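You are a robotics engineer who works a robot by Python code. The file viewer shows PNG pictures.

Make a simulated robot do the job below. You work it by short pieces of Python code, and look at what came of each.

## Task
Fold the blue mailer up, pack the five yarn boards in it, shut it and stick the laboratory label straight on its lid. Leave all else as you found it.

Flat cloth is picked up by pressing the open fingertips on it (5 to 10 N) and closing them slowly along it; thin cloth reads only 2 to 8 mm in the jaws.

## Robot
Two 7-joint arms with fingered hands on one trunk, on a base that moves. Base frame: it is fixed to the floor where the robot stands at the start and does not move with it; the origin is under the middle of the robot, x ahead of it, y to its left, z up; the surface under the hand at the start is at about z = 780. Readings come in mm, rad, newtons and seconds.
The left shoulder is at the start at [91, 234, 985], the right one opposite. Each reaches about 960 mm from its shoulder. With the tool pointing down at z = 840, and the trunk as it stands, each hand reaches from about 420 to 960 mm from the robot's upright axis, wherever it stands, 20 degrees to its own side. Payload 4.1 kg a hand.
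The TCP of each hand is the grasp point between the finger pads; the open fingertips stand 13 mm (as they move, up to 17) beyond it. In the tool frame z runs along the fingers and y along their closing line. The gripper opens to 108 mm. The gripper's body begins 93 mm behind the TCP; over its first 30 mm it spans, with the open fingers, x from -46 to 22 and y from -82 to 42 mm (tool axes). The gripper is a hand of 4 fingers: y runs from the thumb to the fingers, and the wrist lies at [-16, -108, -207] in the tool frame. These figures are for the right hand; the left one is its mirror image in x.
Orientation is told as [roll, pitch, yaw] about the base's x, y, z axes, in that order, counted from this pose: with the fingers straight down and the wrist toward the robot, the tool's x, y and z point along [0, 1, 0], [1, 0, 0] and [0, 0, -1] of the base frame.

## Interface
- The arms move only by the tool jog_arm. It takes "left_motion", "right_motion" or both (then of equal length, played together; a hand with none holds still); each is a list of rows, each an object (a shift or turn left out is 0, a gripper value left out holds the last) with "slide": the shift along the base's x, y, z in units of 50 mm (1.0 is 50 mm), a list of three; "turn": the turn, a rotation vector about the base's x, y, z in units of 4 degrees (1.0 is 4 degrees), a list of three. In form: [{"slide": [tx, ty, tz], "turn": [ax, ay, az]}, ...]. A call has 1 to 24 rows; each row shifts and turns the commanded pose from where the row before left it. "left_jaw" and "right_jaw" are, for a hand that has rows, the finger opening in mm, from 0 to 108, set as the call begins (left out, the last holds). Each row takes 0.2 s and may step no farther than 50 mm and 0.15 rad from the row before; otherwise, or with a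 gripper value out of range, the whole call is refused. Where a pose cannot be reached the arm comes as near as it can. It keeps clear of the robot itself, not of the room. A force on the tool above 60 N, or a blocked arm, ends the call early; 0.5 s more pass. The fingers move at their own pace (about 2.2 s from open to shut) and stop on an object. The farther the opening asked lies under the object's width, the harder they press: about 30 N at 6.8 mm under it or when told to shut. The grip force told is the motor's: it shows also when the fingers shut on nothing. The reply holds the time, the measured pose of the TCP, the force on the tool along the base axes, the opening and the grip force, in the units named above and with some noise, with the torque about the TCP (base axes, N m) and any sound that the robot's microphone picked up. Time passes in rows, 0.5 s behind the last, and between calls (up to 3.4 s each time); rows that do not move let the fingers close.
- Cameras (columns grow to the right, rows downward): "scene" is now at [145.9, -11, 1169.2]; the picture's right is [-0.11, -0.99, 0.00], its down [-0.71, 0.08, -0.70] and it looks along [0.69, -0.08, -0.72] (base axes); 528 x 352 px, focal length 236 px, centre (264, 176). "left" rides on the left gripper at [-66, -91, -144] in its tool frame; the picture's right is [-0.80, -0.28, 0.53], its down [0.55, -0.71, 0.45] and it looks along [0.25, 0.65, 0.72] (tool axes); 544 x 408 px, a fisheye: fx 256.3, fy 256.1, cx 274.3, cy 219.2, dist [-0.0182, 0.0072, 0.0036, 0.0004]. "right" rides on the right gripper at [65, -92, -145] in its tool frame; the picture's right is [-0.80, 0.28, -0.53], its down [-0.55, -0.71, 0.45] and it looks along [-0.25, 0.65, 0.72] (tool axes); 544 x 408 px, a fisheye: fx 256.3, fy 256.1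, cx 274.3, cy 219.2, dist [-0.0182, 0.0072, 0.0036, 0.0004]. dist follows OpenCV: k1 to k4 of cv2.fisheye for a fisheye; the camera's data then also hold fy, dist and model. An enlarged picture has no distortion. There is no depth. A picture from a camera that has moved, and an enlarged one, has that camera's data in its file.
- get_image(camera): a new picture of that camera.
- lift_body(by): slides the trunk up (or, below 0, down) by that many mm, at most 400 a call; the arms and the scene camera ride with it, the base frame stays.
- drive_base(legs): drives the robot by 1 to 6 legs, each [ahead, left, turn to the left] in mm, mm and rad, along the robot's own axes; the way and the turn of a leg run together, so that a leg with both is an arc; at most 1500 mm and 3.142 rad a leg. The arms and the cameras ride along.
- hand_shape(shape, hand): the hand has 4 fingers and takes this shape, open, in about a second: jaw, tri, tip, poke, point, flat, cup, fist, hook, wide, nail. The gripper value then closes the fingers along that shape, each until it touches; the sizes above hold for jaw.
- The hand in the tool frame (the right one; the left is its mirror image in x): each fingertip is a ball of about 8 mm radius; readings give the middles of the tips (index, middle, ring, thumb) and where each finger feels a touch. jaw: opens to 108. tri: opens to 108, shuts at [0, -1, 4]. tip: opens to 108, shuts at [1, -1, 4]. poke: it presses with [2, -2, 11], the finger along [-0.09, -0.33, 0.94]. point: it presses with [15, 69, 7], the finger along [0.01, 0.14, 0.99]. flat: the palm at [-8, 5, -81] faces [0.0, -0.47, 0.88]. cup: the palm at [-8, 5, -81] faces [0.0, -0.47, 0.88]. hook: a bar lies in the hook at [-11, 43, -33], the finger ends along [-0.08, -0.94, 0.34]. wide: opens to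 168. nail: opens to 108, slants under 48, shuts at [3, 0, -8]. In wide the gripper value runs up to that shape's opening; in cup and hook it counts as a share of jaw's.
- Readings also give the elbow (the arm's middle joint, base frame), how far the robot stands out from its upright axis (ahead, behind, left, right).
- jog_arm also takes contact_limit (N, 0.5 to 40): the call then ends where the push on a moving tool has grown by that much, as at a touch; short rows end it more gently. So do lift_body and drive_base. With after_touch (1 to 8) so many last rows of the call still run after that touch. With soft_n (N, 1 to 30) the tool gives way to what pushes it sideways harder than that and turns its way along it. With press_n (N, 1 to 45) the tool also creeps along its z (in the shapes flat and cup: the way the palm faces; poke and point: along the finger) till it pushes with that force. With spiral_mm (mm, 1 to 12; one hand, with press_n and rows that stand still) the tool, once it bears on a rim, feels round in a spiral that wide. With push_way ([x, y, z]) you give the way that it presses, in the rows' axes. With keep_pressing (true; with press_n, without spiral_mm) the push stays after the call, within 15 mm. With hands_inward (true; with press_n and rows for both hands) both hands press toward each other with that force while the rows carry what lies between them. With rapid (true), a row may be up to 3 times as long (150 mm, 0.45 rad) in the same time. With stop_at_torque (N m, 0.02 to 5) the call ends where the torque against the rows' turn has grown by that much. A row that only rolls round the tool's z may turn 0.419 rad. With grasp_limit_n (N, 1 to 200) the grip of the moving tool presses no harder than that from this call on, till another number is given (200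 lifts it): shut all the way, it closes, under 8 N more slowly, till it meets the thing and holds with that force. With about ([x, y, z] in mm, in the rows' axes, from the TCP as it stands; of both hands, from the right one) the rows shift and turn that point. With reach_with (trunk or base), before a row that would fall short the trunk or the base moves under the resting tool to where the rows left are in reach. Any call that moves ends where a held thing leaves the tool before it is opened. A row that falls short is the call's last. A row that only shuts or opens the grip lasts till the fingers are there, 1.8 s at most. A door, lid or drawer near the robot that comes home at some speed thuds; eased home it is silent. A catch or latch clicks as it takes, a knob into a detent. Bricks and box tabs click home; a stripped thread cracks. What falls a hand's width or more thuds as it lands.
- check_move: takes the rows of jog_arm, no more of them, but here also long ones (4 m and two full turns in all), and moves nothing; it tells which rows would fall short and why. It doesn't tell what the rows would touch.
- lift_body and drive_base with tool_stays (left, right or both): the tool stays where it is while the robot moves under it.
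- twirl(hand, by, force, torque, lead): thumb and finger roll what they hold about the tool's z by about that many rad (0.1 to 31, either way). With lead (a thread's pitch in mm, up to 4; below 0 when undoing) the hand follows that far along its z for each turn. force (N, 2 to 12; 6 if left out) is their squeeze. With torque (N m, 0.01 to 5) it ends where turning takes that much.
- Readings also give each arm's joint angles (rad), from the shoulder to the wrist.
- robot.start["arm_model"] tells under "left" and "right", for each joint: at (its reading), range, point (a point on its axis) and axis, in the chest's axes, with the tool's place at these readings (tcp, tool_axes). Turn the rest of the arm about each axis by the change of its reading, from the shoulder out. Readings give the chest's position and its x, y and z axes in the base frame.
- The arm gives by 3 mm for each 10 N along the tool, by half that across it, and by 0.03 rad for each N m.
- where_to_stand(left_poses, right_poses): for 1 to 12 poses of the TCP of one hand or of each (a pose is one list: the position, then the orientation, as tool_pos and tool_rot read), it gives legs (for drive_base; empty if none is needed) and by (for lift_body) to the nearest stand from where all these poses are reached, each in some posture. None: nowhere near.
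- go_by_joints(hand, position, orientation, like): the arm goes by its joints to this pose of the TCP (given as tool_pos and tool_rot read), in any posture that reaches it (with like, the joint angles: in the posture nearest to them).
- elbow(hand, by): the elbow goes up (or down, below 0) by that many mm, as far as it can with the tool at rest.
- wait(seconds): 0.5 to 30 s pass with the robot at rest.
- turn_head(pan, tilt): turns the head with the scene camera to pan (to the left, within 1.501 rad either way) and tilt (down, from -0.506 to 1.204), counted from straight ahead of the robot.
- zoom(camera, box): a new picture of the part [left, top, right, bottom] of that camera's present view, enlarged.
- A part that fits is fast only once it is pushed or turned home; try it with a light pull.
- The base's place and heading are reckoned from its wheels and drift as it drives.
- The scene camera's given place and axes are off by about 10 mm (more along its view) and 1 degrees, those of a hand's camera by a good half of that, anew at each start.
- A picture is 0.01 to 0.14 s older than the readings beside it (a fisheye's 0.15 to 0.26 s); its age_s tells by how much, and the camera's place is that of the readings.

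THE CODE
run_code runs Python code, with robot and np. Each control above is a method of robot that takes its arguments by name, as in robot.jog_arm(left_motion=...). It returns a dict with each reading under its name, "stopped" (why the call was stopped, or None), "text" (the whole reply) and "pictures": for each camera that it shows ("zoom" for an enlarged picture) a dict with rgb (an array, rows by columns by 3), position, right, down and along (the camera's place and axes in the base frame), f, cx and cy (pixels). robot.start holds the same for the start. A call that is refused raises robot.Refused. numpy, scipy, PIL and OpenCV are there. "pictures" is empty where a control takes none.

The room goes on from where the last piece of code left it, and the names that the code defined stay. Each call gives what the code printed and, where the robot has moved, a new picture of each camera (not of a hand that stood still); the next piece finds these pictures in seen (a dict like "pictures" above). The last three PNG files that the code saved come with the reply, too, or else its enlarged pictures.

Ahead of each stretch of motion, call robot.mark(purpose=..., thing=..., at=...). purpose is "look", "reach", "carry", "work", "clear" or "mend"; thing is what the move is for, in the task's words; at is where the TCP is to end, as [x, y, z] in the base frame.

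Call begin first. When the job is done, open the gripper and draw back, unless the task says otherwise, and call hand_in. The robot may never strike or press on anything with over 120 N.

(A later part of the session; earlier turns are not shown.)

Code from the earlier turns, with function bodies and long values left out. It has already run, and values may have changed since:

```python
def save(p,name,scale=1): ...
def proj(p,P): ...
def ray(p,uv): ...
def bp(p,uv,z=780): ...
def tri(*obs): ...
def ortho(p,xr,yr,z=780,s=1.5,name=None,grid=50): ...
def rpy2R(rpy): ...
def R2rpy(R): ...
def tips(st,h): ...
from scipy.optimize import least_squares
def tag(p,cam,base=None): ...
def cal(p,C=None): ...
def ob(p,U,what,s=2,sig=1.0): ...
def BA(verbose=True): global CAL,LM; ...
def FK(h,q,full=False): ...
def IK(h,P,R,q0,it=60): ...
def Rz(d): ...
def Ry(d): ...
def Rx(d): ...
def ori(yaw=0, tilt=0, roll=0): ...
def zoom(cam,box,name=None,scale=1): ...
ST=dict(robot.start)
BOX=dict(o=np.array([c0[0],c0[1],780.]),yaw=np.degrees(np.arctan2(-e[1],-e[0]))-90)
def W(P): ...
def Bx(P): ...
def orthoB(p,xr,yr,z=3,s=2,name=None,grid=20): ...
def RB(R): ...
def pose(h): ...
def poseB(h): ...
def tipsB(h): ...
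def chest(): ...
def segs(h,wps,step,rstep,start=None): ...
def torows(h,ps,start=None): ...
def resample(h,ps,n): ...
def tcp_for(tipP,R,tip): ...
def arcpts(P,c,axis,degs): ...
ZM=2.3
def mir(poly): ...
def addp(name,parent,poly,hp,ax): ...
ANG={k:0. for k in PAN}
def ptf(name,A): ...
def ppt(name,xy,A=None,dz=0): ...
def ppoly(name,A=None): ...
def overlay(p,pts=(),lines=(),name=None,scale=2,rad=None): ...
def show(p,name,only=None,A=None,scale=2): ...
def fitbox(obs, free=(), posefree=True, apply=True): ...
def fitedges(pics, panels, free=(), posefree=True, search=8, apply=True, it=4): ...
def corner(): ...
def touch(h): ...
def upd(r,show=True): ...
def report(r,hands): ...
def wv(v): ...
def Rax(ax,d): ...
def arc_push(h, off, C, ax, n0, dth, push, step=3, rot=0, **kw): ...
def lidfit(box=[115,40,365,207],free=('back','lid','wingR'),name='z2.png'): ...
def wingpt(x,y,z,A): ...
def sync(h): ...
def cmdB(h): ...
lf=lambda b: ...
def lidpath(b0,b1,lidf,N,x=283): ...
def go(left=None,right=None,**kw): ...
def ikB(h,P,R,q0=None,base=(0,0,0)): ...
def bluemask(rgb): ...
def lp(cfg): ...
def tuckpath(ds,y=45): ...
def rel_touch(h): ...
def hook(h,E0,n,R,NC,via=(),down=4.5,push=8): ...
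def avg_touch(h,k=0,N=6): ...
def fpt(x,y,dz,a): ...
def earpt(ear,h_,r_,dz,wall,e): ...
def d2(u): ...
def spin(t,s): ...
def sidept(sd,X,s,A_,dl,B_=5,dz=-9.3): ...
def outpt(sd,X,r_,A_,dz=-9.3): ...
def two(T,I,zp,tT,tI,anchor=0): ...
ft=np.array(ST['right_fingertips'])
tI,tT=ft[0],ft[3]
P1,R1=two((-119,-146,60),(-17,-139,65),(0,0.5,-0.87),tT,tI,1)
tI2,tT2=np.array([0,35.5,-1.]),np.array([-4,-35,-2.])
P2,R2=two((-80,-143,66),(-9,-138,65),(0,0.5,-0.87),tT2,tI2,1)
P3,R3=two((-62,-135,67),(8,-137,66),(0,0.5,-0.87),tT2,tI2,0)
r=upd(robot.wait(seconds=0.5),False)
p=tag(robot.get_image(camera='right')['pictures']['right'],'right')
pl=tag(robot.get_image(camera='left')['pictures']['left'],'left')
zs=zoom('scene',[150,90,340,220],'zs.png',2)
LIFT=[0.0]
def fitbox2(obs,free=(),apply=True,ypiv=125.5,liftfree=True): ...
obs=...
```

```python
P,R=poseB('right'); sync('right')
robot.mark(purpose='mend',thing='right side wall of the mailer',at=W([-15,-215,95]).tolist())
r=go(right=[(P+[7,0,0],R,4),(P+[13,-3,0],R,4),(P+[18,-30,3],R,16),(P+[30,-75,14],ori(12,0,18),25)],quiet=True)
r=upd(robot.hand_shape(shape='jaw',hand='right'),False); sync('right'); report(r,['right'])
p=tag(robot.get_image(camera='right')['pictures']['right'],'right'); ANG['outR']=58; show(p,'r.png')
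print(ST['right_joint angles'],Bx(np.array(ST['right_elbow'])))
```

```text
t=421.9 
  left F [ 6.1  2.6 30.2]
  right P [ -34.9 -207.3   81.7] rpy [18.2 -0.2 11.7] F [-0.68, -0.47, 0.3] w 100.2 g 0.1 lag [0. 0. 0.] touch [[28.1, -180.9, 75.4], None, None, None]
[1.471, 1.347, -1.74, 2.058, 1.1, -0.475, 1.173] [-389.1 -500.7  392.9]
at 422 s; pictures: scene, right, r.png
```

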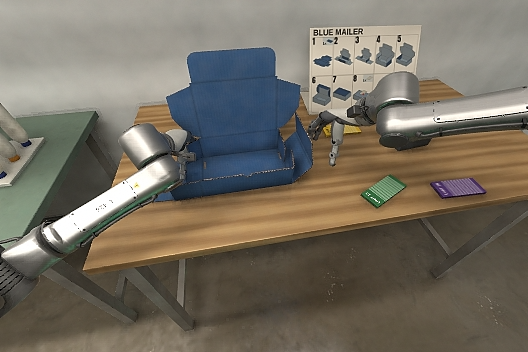

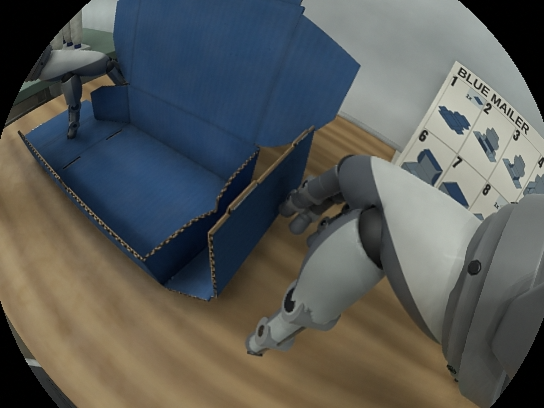

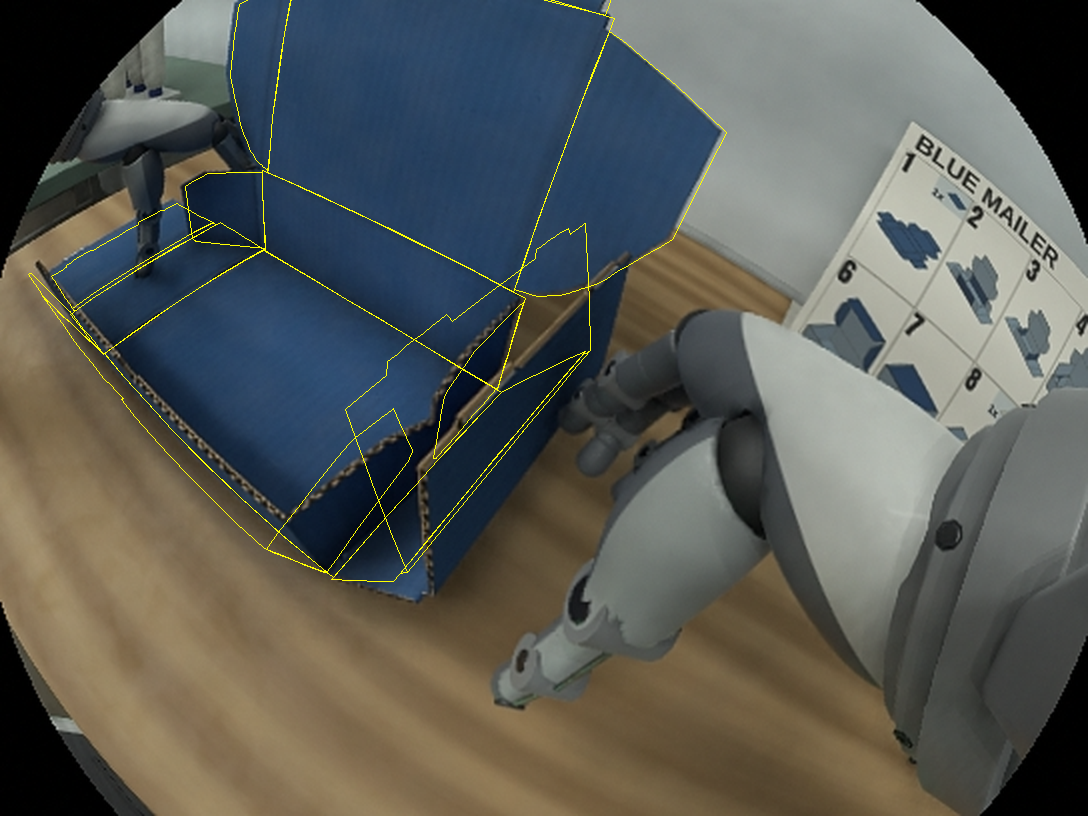

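```python
ANG['front']=80; ANG['outR']=47
obs=[(p,(629,256),'inR',(75.7,-283)),(p,(420,466),'inR',(-75.7,-283)),(p,(290,518),'front',(-158.3,-122.3)),(p,(722,131),'wingR',(287.5,-182)),(p,(268,172),'lid',(158,114.5)),(p,(263,249),'base',(81.5,122.5)),
(p,(431,596),'inR',(-78.5,-209.3)),(p,(329,572),'base',(-81.5,-124)),(p,(519,297),'back',(158,-122.3)),(p,(40,263),'fearL',(-140,199)),(p,(610,17),'lid',(317.8,-114.5))]
fitbox2(obs,free=['front','back','lid','outR','inR'],liftfree=False)
Rt=ori(90,42); Pt=np.array([-15,-262,78.])
q0=np.array(ST['right_joint angles'])
for seed in ([0.6,1.0,-0.5,1.7,2.2,-0.9,-1.0],[0.8,1.1,-0.7,1.7,2.3,-0.8,-1.1],[0.4,0.9,-0.3,1.7,2.1,-1.0,-0.9]):
    q,t=ikB('right',Pt,Rt,q0=seed); print(np.round(q,2).tolist(),t)
```

```text
shift [0.37, 1.43, 0.23] lift -0.00 {'front': 81.6, 'back': 88.9, 'lid': -5.3, 'outR': 48.1, 'inR': 47.7} res [0.8, 1.1, 2.2, 0.4, 1.2, 1.0, 0.8, 1.0, 1.7, 0.3, 0.1]
[0.81, 0.76, -0.18, 1.01, 2.17, -1.71, -1.33] err 0/0 margin 0.30(j6) elbow [-336. -417.  160.] wrist [   1. -481.  159.]
[0.82, 0.77, -0.2, 1.0, 2.19, -1.7, -1.34] err 0/0 margin 0.31(j6) elbow [-336. -420.  163.] wrist [   1. -481.  159.]
[0.81, 0.75, -0.15, 1.01, 2.15, -1.72, -1.33] err 0/0 margin 0.29(j6) elbow [-335. -415.  157.] wrist [   1. -481.  159.]
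at 422 s; pictures: none, as the robot has not moved
```

```python
P,R=cmdB('right')
w=[(P+[3,-16,2],ori(18,0,14),16),((-25,-247,88),ori(45,2,4),30),((-17,-250,88),ori(78,18),30),((-15,-232,84),ori(90,42),30)]
go(right=w,check=True)
robot.mark(purpose='reach',thing='right inner wall of the mailer',at=W(w[-1][0]).tolist())
r=go(right=w,right_jaw=52)
print(tipsB('right'),ST['right_fingertips'],ST['right_joint angles'],Bx(np.array(ST['right_elbow'])))
p=tag(robot.get_image(camera='right')['pictures']['right'],'right'); show(p,'r.png')
```

```text
15 rows: every row is in reach
right fingertips at the last pose, as now bent (base frame): [[531.0, 62.0, 903.0], [549.0, 55.0, 903.0], [565.0, 46.0, 905.0], [514.0, -31.0, 823.0]]
t=425.7 
  left F [ 5.7  2.6 30.3]
  right P [ -15.3 -232.6   84.2] rpy [ -0.4 -42.3  90.4] F [0.21, 1.15, -0.3] w 52.4 g 0.1 lag [ 0.3  0.6 -0.2] touch None
[[ -23.6 -205.7  102.9]
 [  -5.3 -205.2  103.1]
 [  12.3 -207.   107.5]
 [ -11.2 -254.9   58.5]] [[8.1, 32.5, 4.2], [-10.2, 32.9, 4.5], [-27.8, 34.4, 0.0], [-3.9, -33.8, 4.0]] [0.946, 0.965, -0.726, 1.08, 2.62, -1.447, -1.503] [-338.5 -455.8  223.8]
at 426 s; pictures: scene, right, r.png
```

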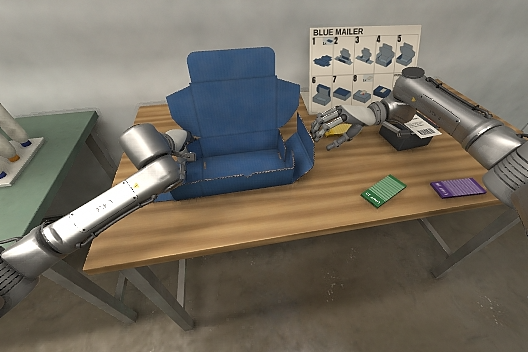

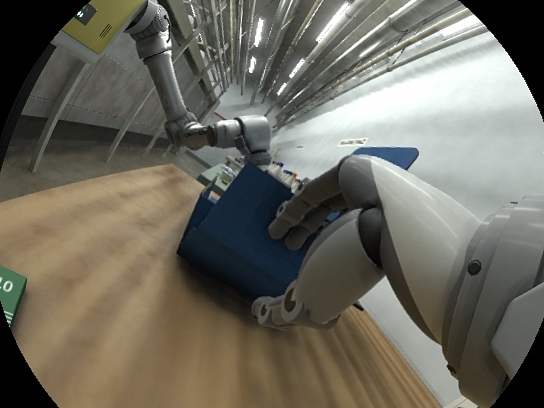

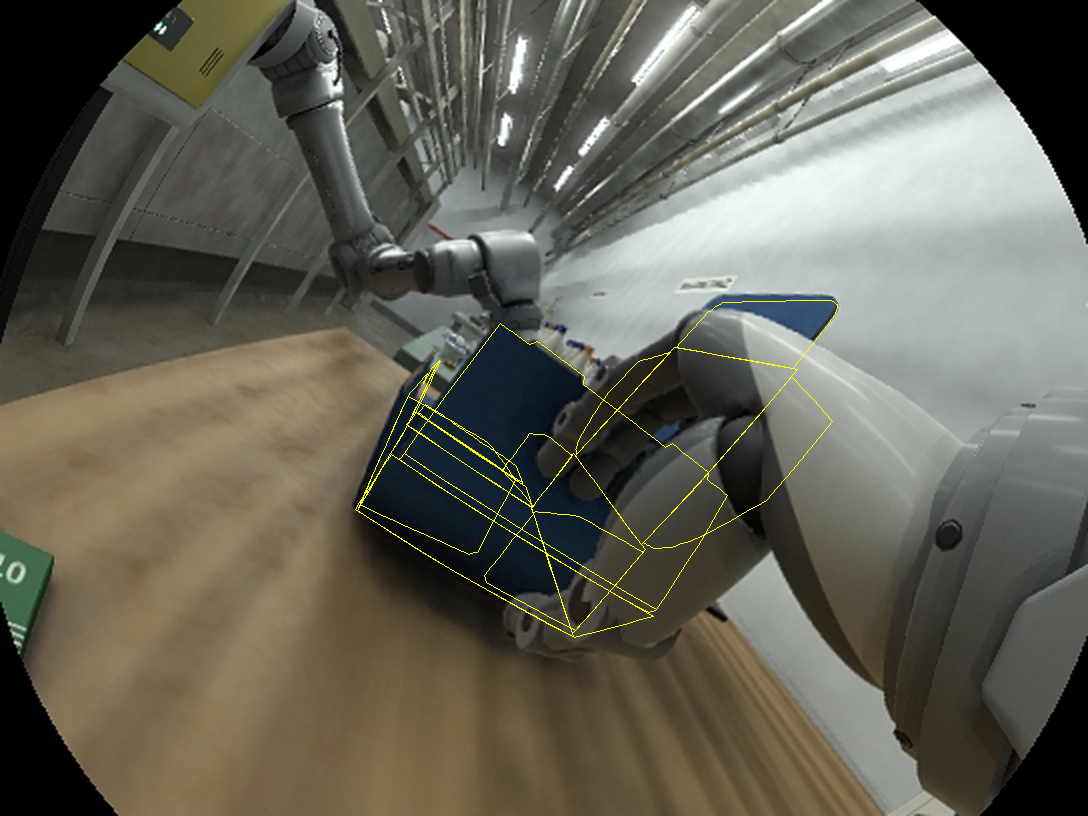

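```python
FJ=np.array([-1,32.7,4.3]); TJ=np.array([-3.9,-33.8,4])
def rollpose(sd,X,s,A_,dl,B_,tau,FJ=FJ,TJ=TJ):
    sg=1 if sd=='R' else -1
    R=ori(90*sg,tau); b=sidept(sd,X,s,A_,dl,B_); P=tcp_for(b,R,FJ); T=P+R@TJ
    A=dict(ANG); A['out'+sd]=A_; Ro,to=ptf('out'+sd,A); q=Ro.T@(T-to)
    print((A_,dl,s,tau),'ball',b.round(),'thumb',T.round(),'gap %.1f r %.0f'%(ZM-q[2]-9.3,abs(q[1])-125.5))
    return P,R
w=[]
for A_,dl,s,B_,tau in [(48,52,38,3,42),(58,63,37,5,42),(70,73,37,7,42),(80,82,39,9,42),(87,92,44,10,36)]:
    w.append(rollpose('R',-14,s,A_,dl,B_,tau)+(9,))
robot.mark(purpose='work',thing='right inner wall of the mailer',at=W(w[-1][0]).tolist())
r=go(right=w,contact_limit=7)
print(tipsB('right'),ST['right_fingertips'])
ANG.update(outR=87,spineR=10,inR=82)
p=tag(robot.get_image(camera='right')['pictures']['right'],'right'); show(p,'r.png',only=['outR','inR','front','fearR'])
zs=zoom('scene',[220,110,330,200],'zs.png',2)
```

```text
(48, 52, 38, 42) ball [ -14. -184.  104.] thumb [ -11. -233.   60.] gap 32.6 r 115
(58, 63, 37, 42) ball [ -14. -158.  110.] thumb [ -11. -208.   66.] gap 26.9 r 98
(70, 73, 37, 42) ball [ -14. -129.  111.] thumb [ -11. -179.   67.] gap 19.0 r 79
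(80, 82, 39, 42) ball [ -14. -105.  106.] thumb [ -11. -154.   62.] gap 8.9 r 63
(87, 92, 44, 36) ball [-14. -85.  96.] thumb [ -11. -139.   57.] gap 1.2 r 55
t=431.1 
  left F [ 6.1  2.1 28.6]
  right P [ -16.2 -113.7   82.3] rpy [ -0.5 -35.8  90.3] F [-0.38, -0.68, 1.0] w 52.3 g 0.0 lag [ 1.2 -0.2 -2. ] touch [None, [-9.1, -79.6, 91.3], None, None]
[[ -24.4  -84.9   97.9]
 [  -7.1  -84.1   99.4]
 [  11.4  -85.8  102.6]
 [ -12.1 -138.8   59.3]] [[8.1, 32.5, 4.2], [-9.3, 33.9, 3.5], [-27.8, 34.4, 0.0], [-3.9, -33.8, 4.0]]
at 431 s; pictures: scene, right, r.png, zs.png
```

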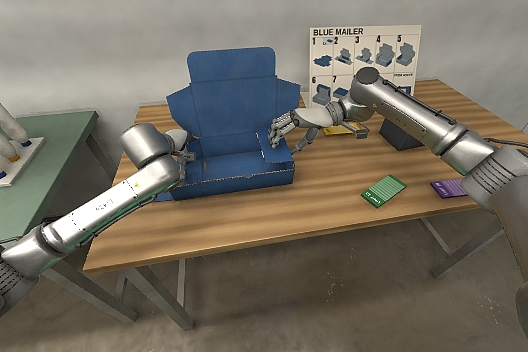

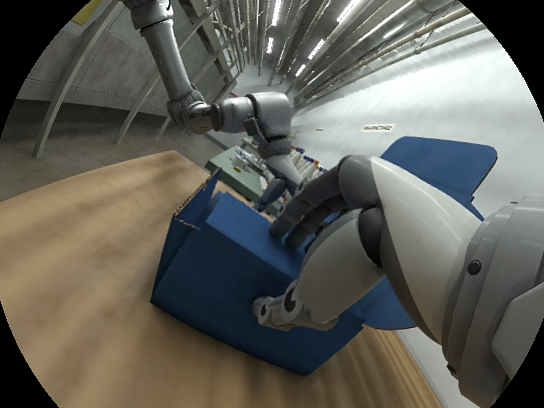

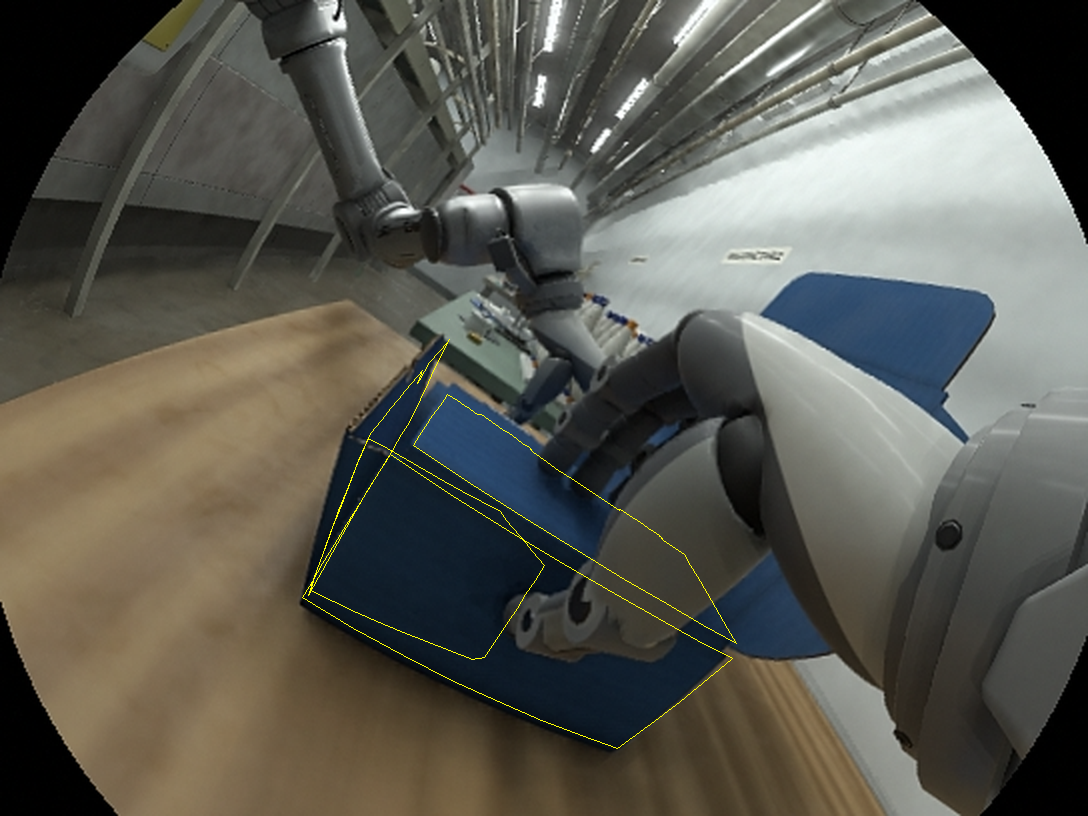

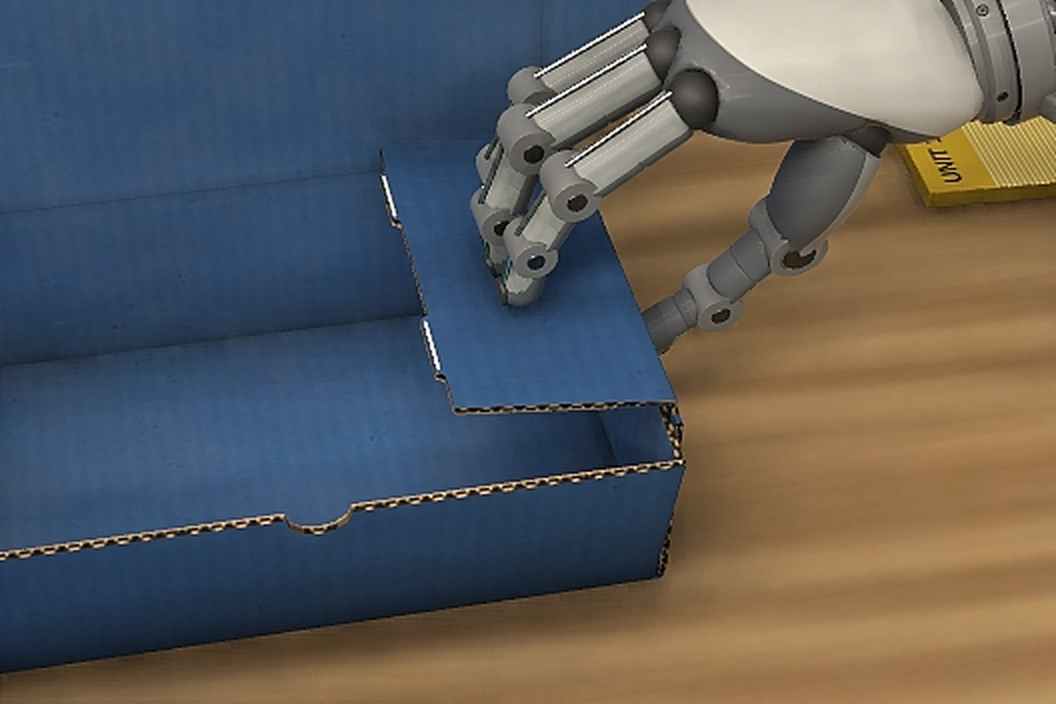

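```python
w=[]
for b,tau in [((-14,-76,82),27),((-14,-71,70),18),((-14,-69,59),10)]:
    R=ori(90,tau); P=tcp_for(b,R,FJ); print(P,'thumb',P+R@TJ); w.append((P,R,7))
robot.mark(purpose='work',thing='right inner wall of the mailer',at=W([-15,-122,50]).tolist())
r=go(right=w,contact_limit=8)
if not r['stopped']:
    P,R=cmdB('right')
    r=go(right=[((-15,-113,54),ori(90,5),6),((-15,-122,50),ori(90,0),5)],hold=7,right_jaw=0,grasp_limit_n=14)
print(tipsB('right'),ST['right_fingertips'])
zs=zoom('scene',[220,110,330,200],'zs.png',2)
zl=zoom('left',[400,0,544,140],'zl.png',1)
```

```text
[ -15.  -107.1   71. ] thumb [ -11.1 -135.4   52.1]
[ -15.  -103.4   64. ] thumb [ -11.1 -134.3   49.7]
[ -15.  -101.9   57.6] thumb [ -11.1 -134.5   47.7]
t=432.9 stopped in row 6 (right hand): the force on the tool changed by as much as was asked; the commanded pose now lies on the row's line, as far along as the tool got
  left F [ 5.1  1.6 29.4]
  right P [ -15.5 -103.7   68.5] rpy [ -0.2 -17.5  90.2] F [-0.93, -2.06, 2.3] w 52.1 g 4.4 lag [ 0.1  0.4 -0.7] touch [[-24.8, -73.4, 67.0], [-9.5, -67.9, 65.6], None, [-12.2, -127.8, 55.2]]
[[ -23.6  -72.5   73.7]
 [  -6.3  -69.    75.4]
 [  12.1  -76.4   77.5]
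 [ -11.5 -134.7   54.5]] [[8.0, 31.3, 4.4], [-9.3, 35.1, 3.8], [-27.7, 28.6, -0.3], [-3.9, -33.8, 4.0]]
at 433 s; pictures: scene, right, zs.png, zl.png
```

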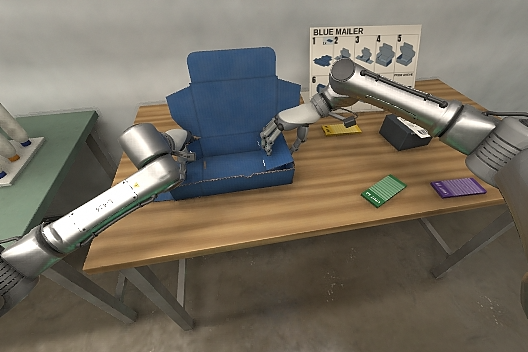

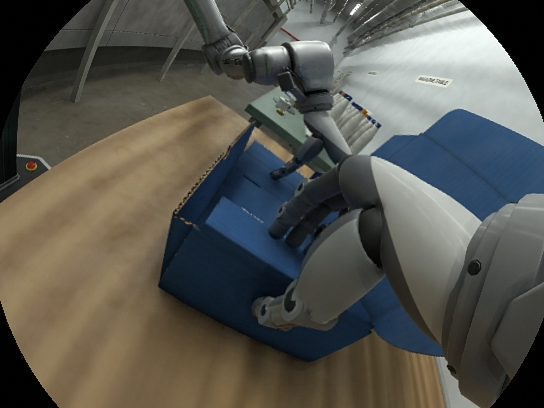

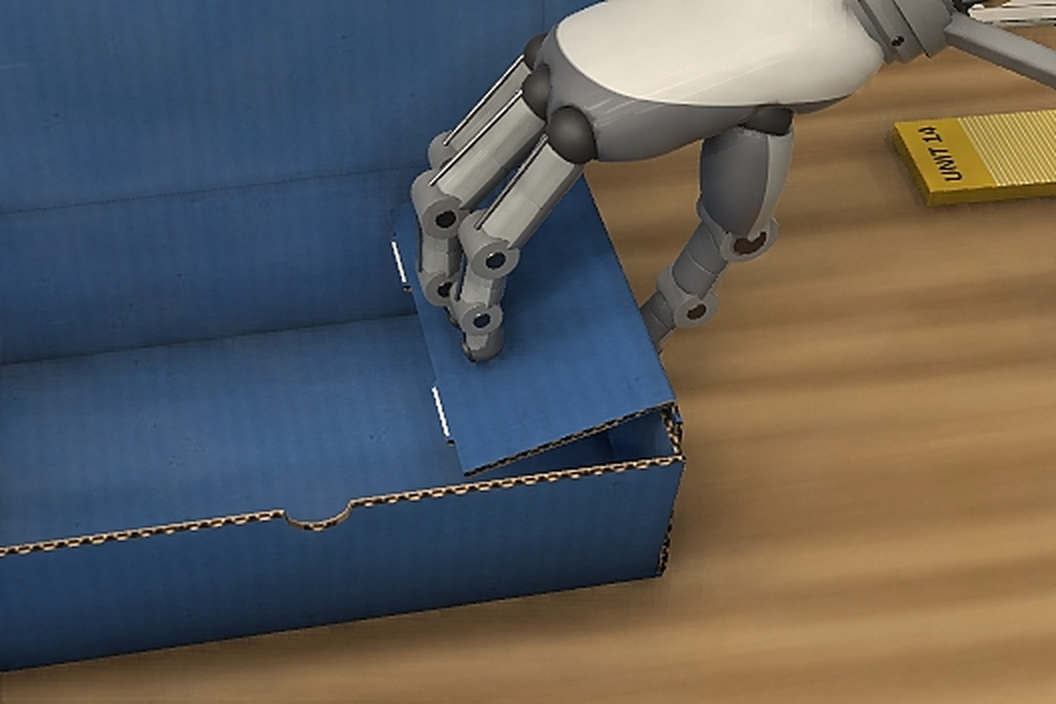

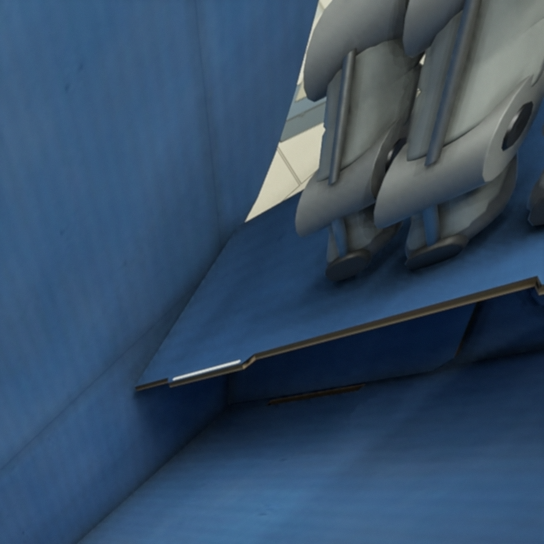

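```python
w=[((-15,-109,60),ori(90,10)),((-15,-114,54),ori(90,5)),((-15,-119,51),ori(90,2)),((-15,-123,50),ori(90,0))]
r=go(right=w,rstep=0.145,hold=8,right_jaw=0,grasp_limit_n=14)
print(tipsB('right'),ST['right_fingertips'])
zs=zoom('scene',[220,110,330,200],'zs.png',2)
zl=zoom('left',[420,20,544,140],'zl.png',1)
```

```text
t=435.8 
  left F [ 7.3 -0.5 29.5]
  right P [ -14.3 -112.3   72. ] rpy [-0.6 -3.5 90.3] F [-1.02, 12.33, 38.68] w 52.1 g 14.5 lag [ -0.7 -10.7 -22. ] touch [[-28.1, -70.3, 62.6], [-7.8, -71.1, 62.3], [16.5, -79.1, 66.2], [-13.3, -129.3, 69.0]]
[[ -23.   -73.3   70.1]
 [  -5.3  -71.4   70.1]
 [  12.2  -79.3   73.8]
 [ -13.  -135.7   68.4]] [[8.6, 38.9, 4.2], [-9.1, 40.7, 4.5], [-26.6, 32.9, 0.5], [-1.1, -23.6, 2.2]]
at 436 s; pictures: scene, right, zs.png, zl.png
```

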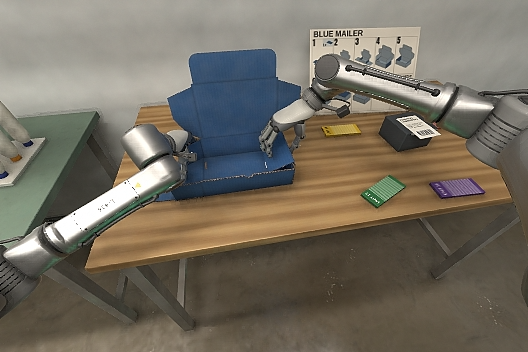

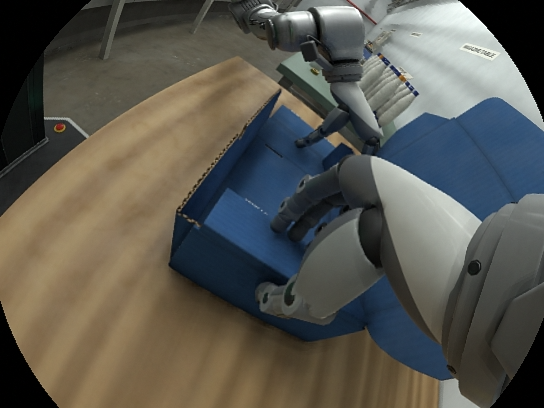

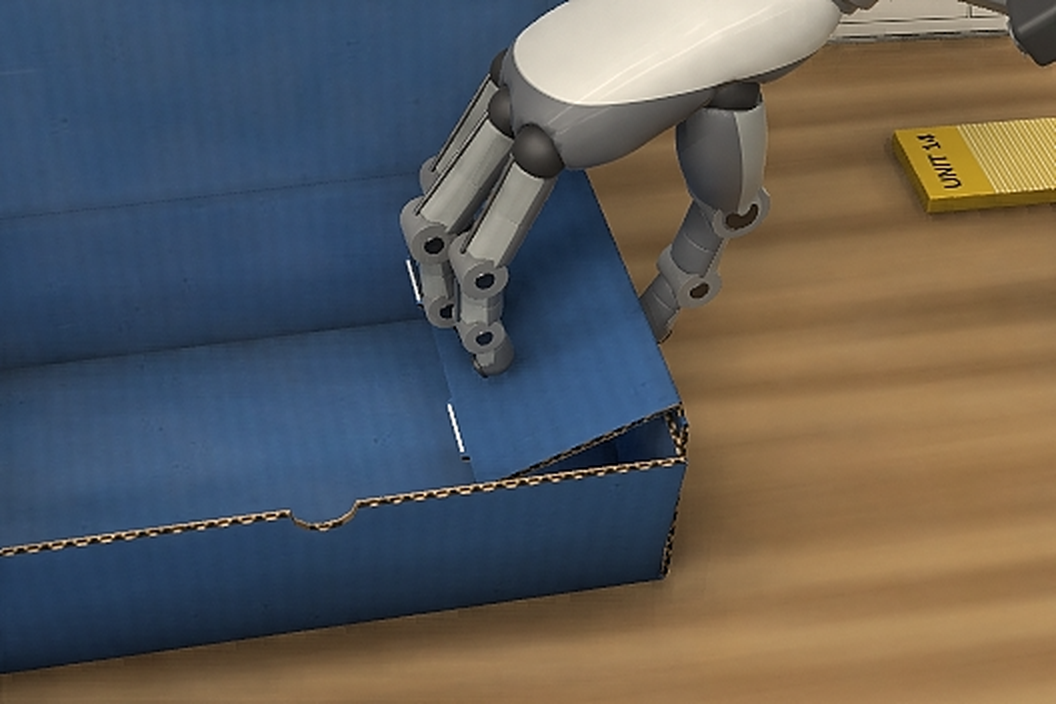

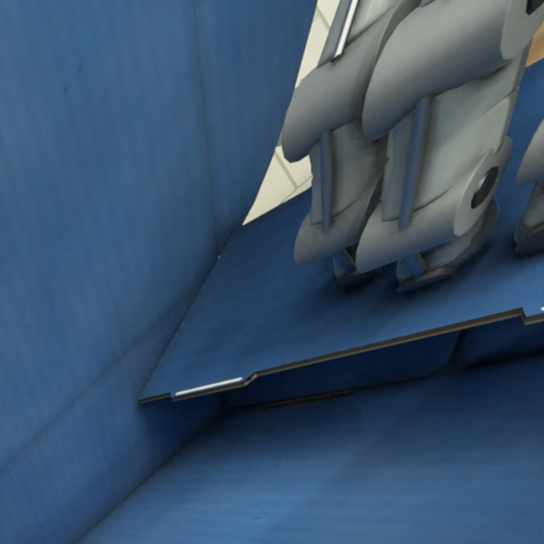

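```python
z1=zoom('scene',[278,152,302,176],'z1.png',2)
z2=zoom('right',[160,180,250,270],'z2.png',2)
z3=zoom('left',[440,30,544,120],'z3.png',2)
```

```text
at 436 s; pictures: z1.png, z2.png, z3.png
```

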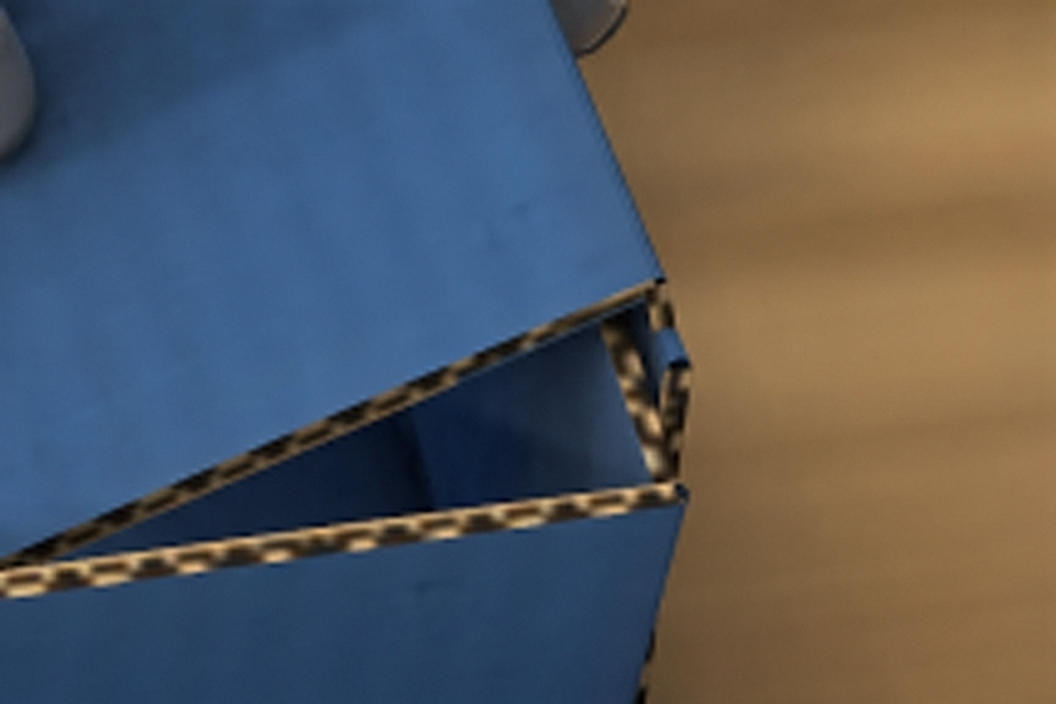

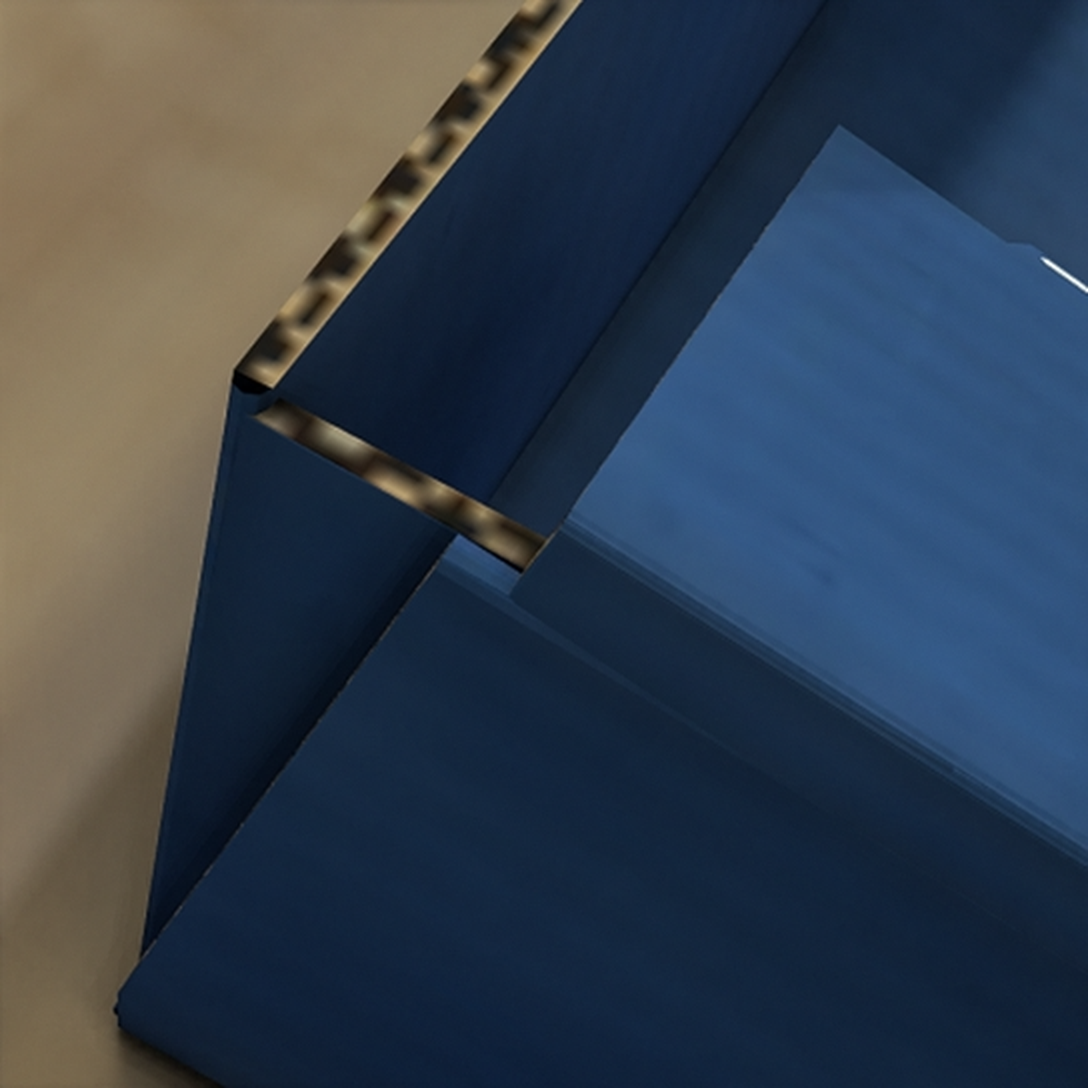

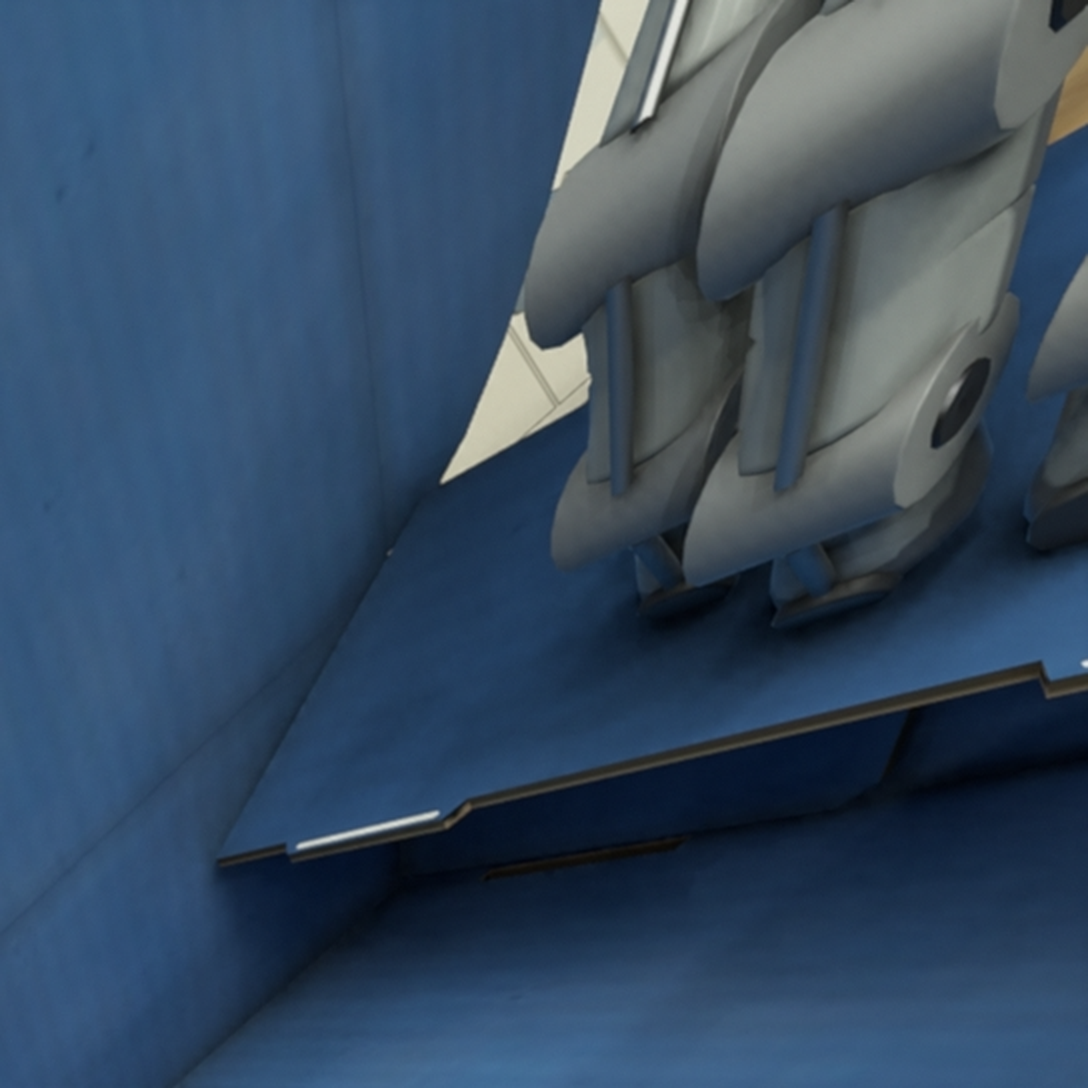

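```python
z4=zoom('right',[290,280,400,370],'z4.png',2)
ANG.update(outR=90,spineR=5,inR=110,front=82,fearR=90)
obs=[(z2,(253,374),'front',(-158.3,-122.3)),(z2,(133,995),'base',(-81.5,-124)),(z2,(445,552),'outR',(-83,-202.5)),(z2,(563,527),'inR',(-78.5,-209.3)),(z2,(839,126),'inR',(-75.7,-283,-1.25)),
(z1,(680,493),'front',(-158.3,-122.3)),(z1,(660,285),'inR',(-78.5,-209.3)),(z1,(678,366),'outR',(-83,-202.5)),(z3,(219,862),'inR',(75.7,-283)),(z3,(485,879),'base',(58,-119)),(z3,(683,843),'base',(28,-119)),(z3,(1043,680),'inR',(-27,-283))]
fitbox2(obs,free=['front','outR','spineR','inR'],liftfree=False,apply=False)
z5=zoom('scene',[262,120,296,150],'z5.png',2)
```

```text
shift [-0.97, -1.84, 0.3] lift 0.00 {'front': 78.5, 'outR': 89.3, 'spineR': 6.5, 'inR': 108.8} res [0.8, 4.5, 3.5, 1.4, 0.8, 4.5, 8.2, 7.5, 1.6, 5.5, 15.9, 9.1]
at 436 s; pictures: z4.png, z5.png
```

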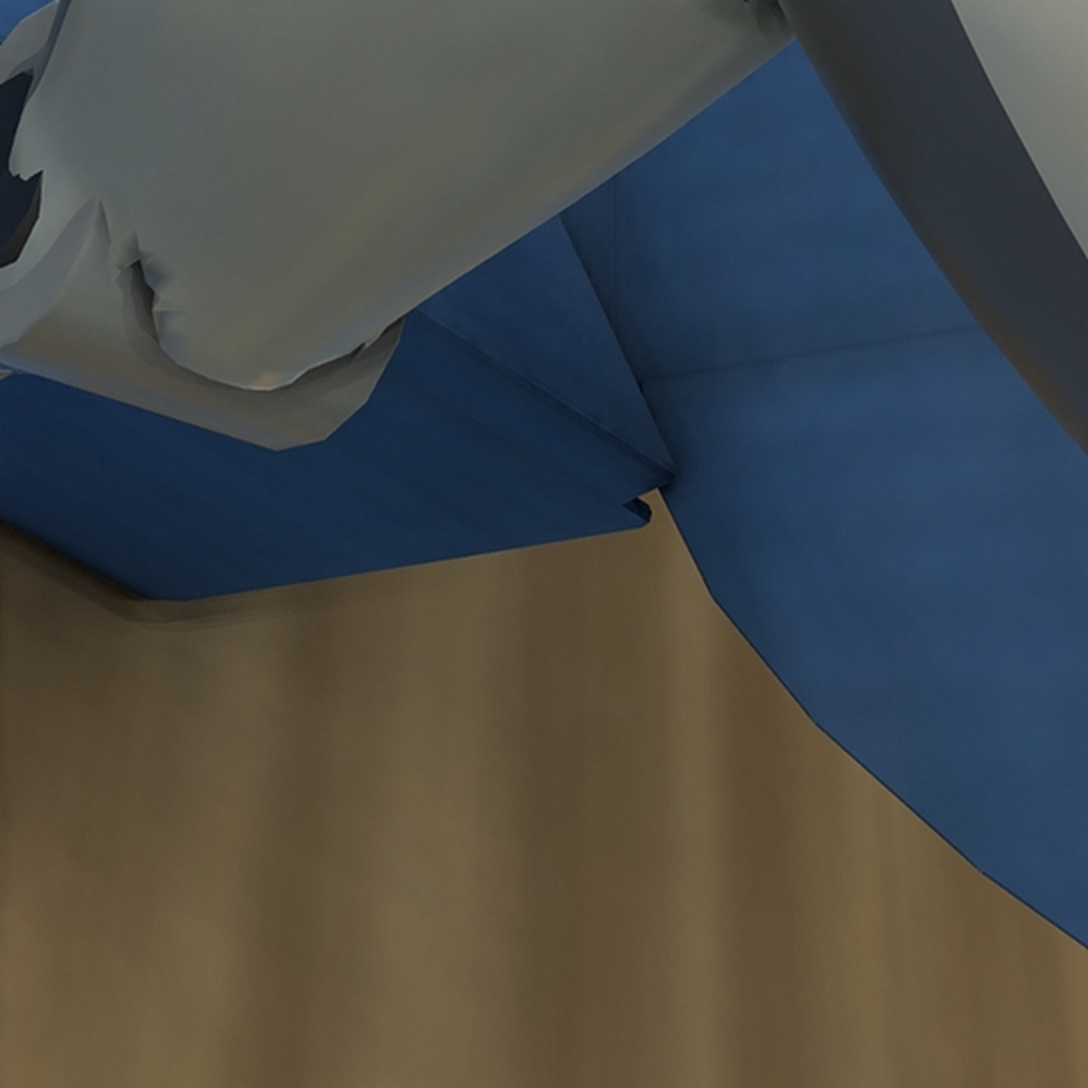

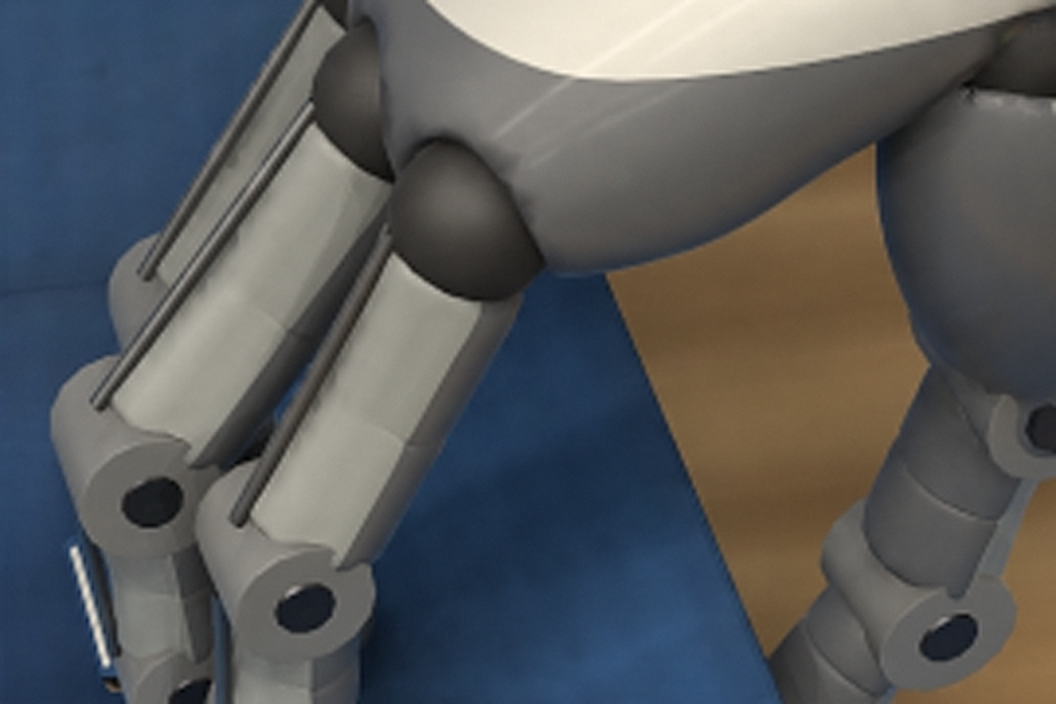

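```python
fitbox2(obs,free=['front','outR','spineR','inR'],liftfree=False,apply=True)
robot.mark(purpose='mend',thing='right inner wall of the mailer',at=W([-15,-102.5,71.5]).tolist())
r=go(right=[((-15,-112,66),ori(90,8),8),((-15,-102.5,71.5),ori(90,17),6)],hold=3,right_jaw=52)
print(tipsB('right'))
sync('left'); P,R=poseB('left'); print(P,np.degrees(R2rpy(R)),tipsB('left'),touch('left'))
```

```text
shift [-0.97, -1.84, 0.3] lift 0.00 {'front': 78.5, 'outR': 89.3, 'spineR': 6.5, 'inR': 108.8} res [0.8, 4.5, 3.5, 1.4, 0.8, 4.5, 8.2, 7.5, 1.6, 5.5, 15.9, 9.1]
t=438.6 
  left F [ 5.7  3.4 30.2]
  right P [ -15.9 -102.7   72.7] rpy [  0.1 -17.   90. ] F [0.04, -0.89, 1.31] w 50.9 g 0.0 lag [ 0.9  0.2 -1.2] touch [None, [-5.9, -67.0, 70.0], None, [-12.3, -127.7, 59.2]]
[[ -24.3  -70.7   79.3]
 [  -5.2  -67.7   78.1]
 [  10.4  -69.8   82.2]
 [ -12.7 -134.2   58.4]]
[ 53.3 159.8  20.9] [  0.3 -12.7 -13.2] [[104.2 139.   27.9]
 [114.6 155.8  30.2]
 [118.5 172.9  34.8]
 [ -7.9 182.4   7.8]] [[77.9, 138.1, 78.4], None, None, [-9.5, 181.2, 1.8]]
at 439 s; pictures: scene, right
```

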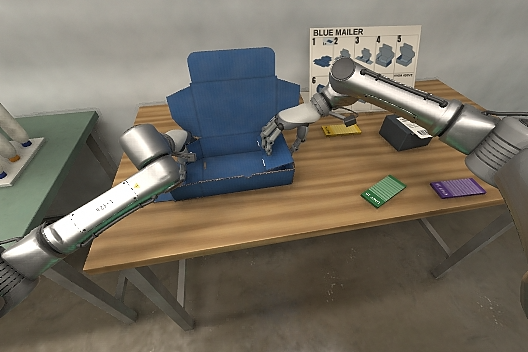

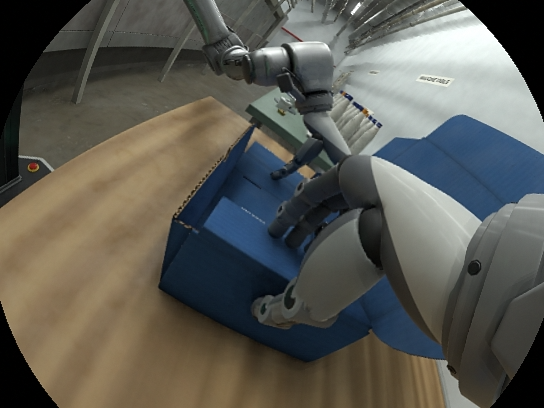

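```python
robot.mark(purpose='mend',thing='front and back walls of the mailer',at=W([-5,170,50]).tolist())
P,R=cmdB('left')
r=go(left=[((58,162,28),R,5),((60,184,36),ori(-3,13),10)],quiet=True)
r=upd(robot.hand_shape(shape='wide',hand='left'),False); sync('left'); report(r,['left','right'])
print(ST['left_fingertips'],tipsB('left'))
pl=tag(robot.get_image(camera='left')['pictures']['left'],'left'); ANG['back']=84; ANG['bearL']=16; show(pl,'l.png')
zs=zoom('scene',[150,90,340,220]); show(zs,'zs.png')
```

```text
t=441.7 
  left P [ 59.2 185.3  30.2] rpy [ -0.3 -15.3  -3.1] F [-0.02, 0.63, 0.8] w 156.0 g 0.0 lag [0. 0. 0.] touch None
  right P [ -15.  -102.3   71. ] rpy [  0.2 -17.1  90. ] F [-0.77, -0.5, 1.0] w 51.8 g 0.1 lag [-0.  -0.2  0.5] touch [None, [-7.0, -68.1, 68.3], None, None]
[[-8.8, 91.6, -18.0], [9.3, 89.4, -17.1], [27.7, 90.2, -22.0], [9.8, -89.2, -13.6]] [[142.2 172.2  71.8]
 [141.3 190.4  70.2]
 [141.8 208.8  75.1]
 [-29.8 200.   19.7]]
at 442 s; pictures: scene, left, l.png, zs.png
```

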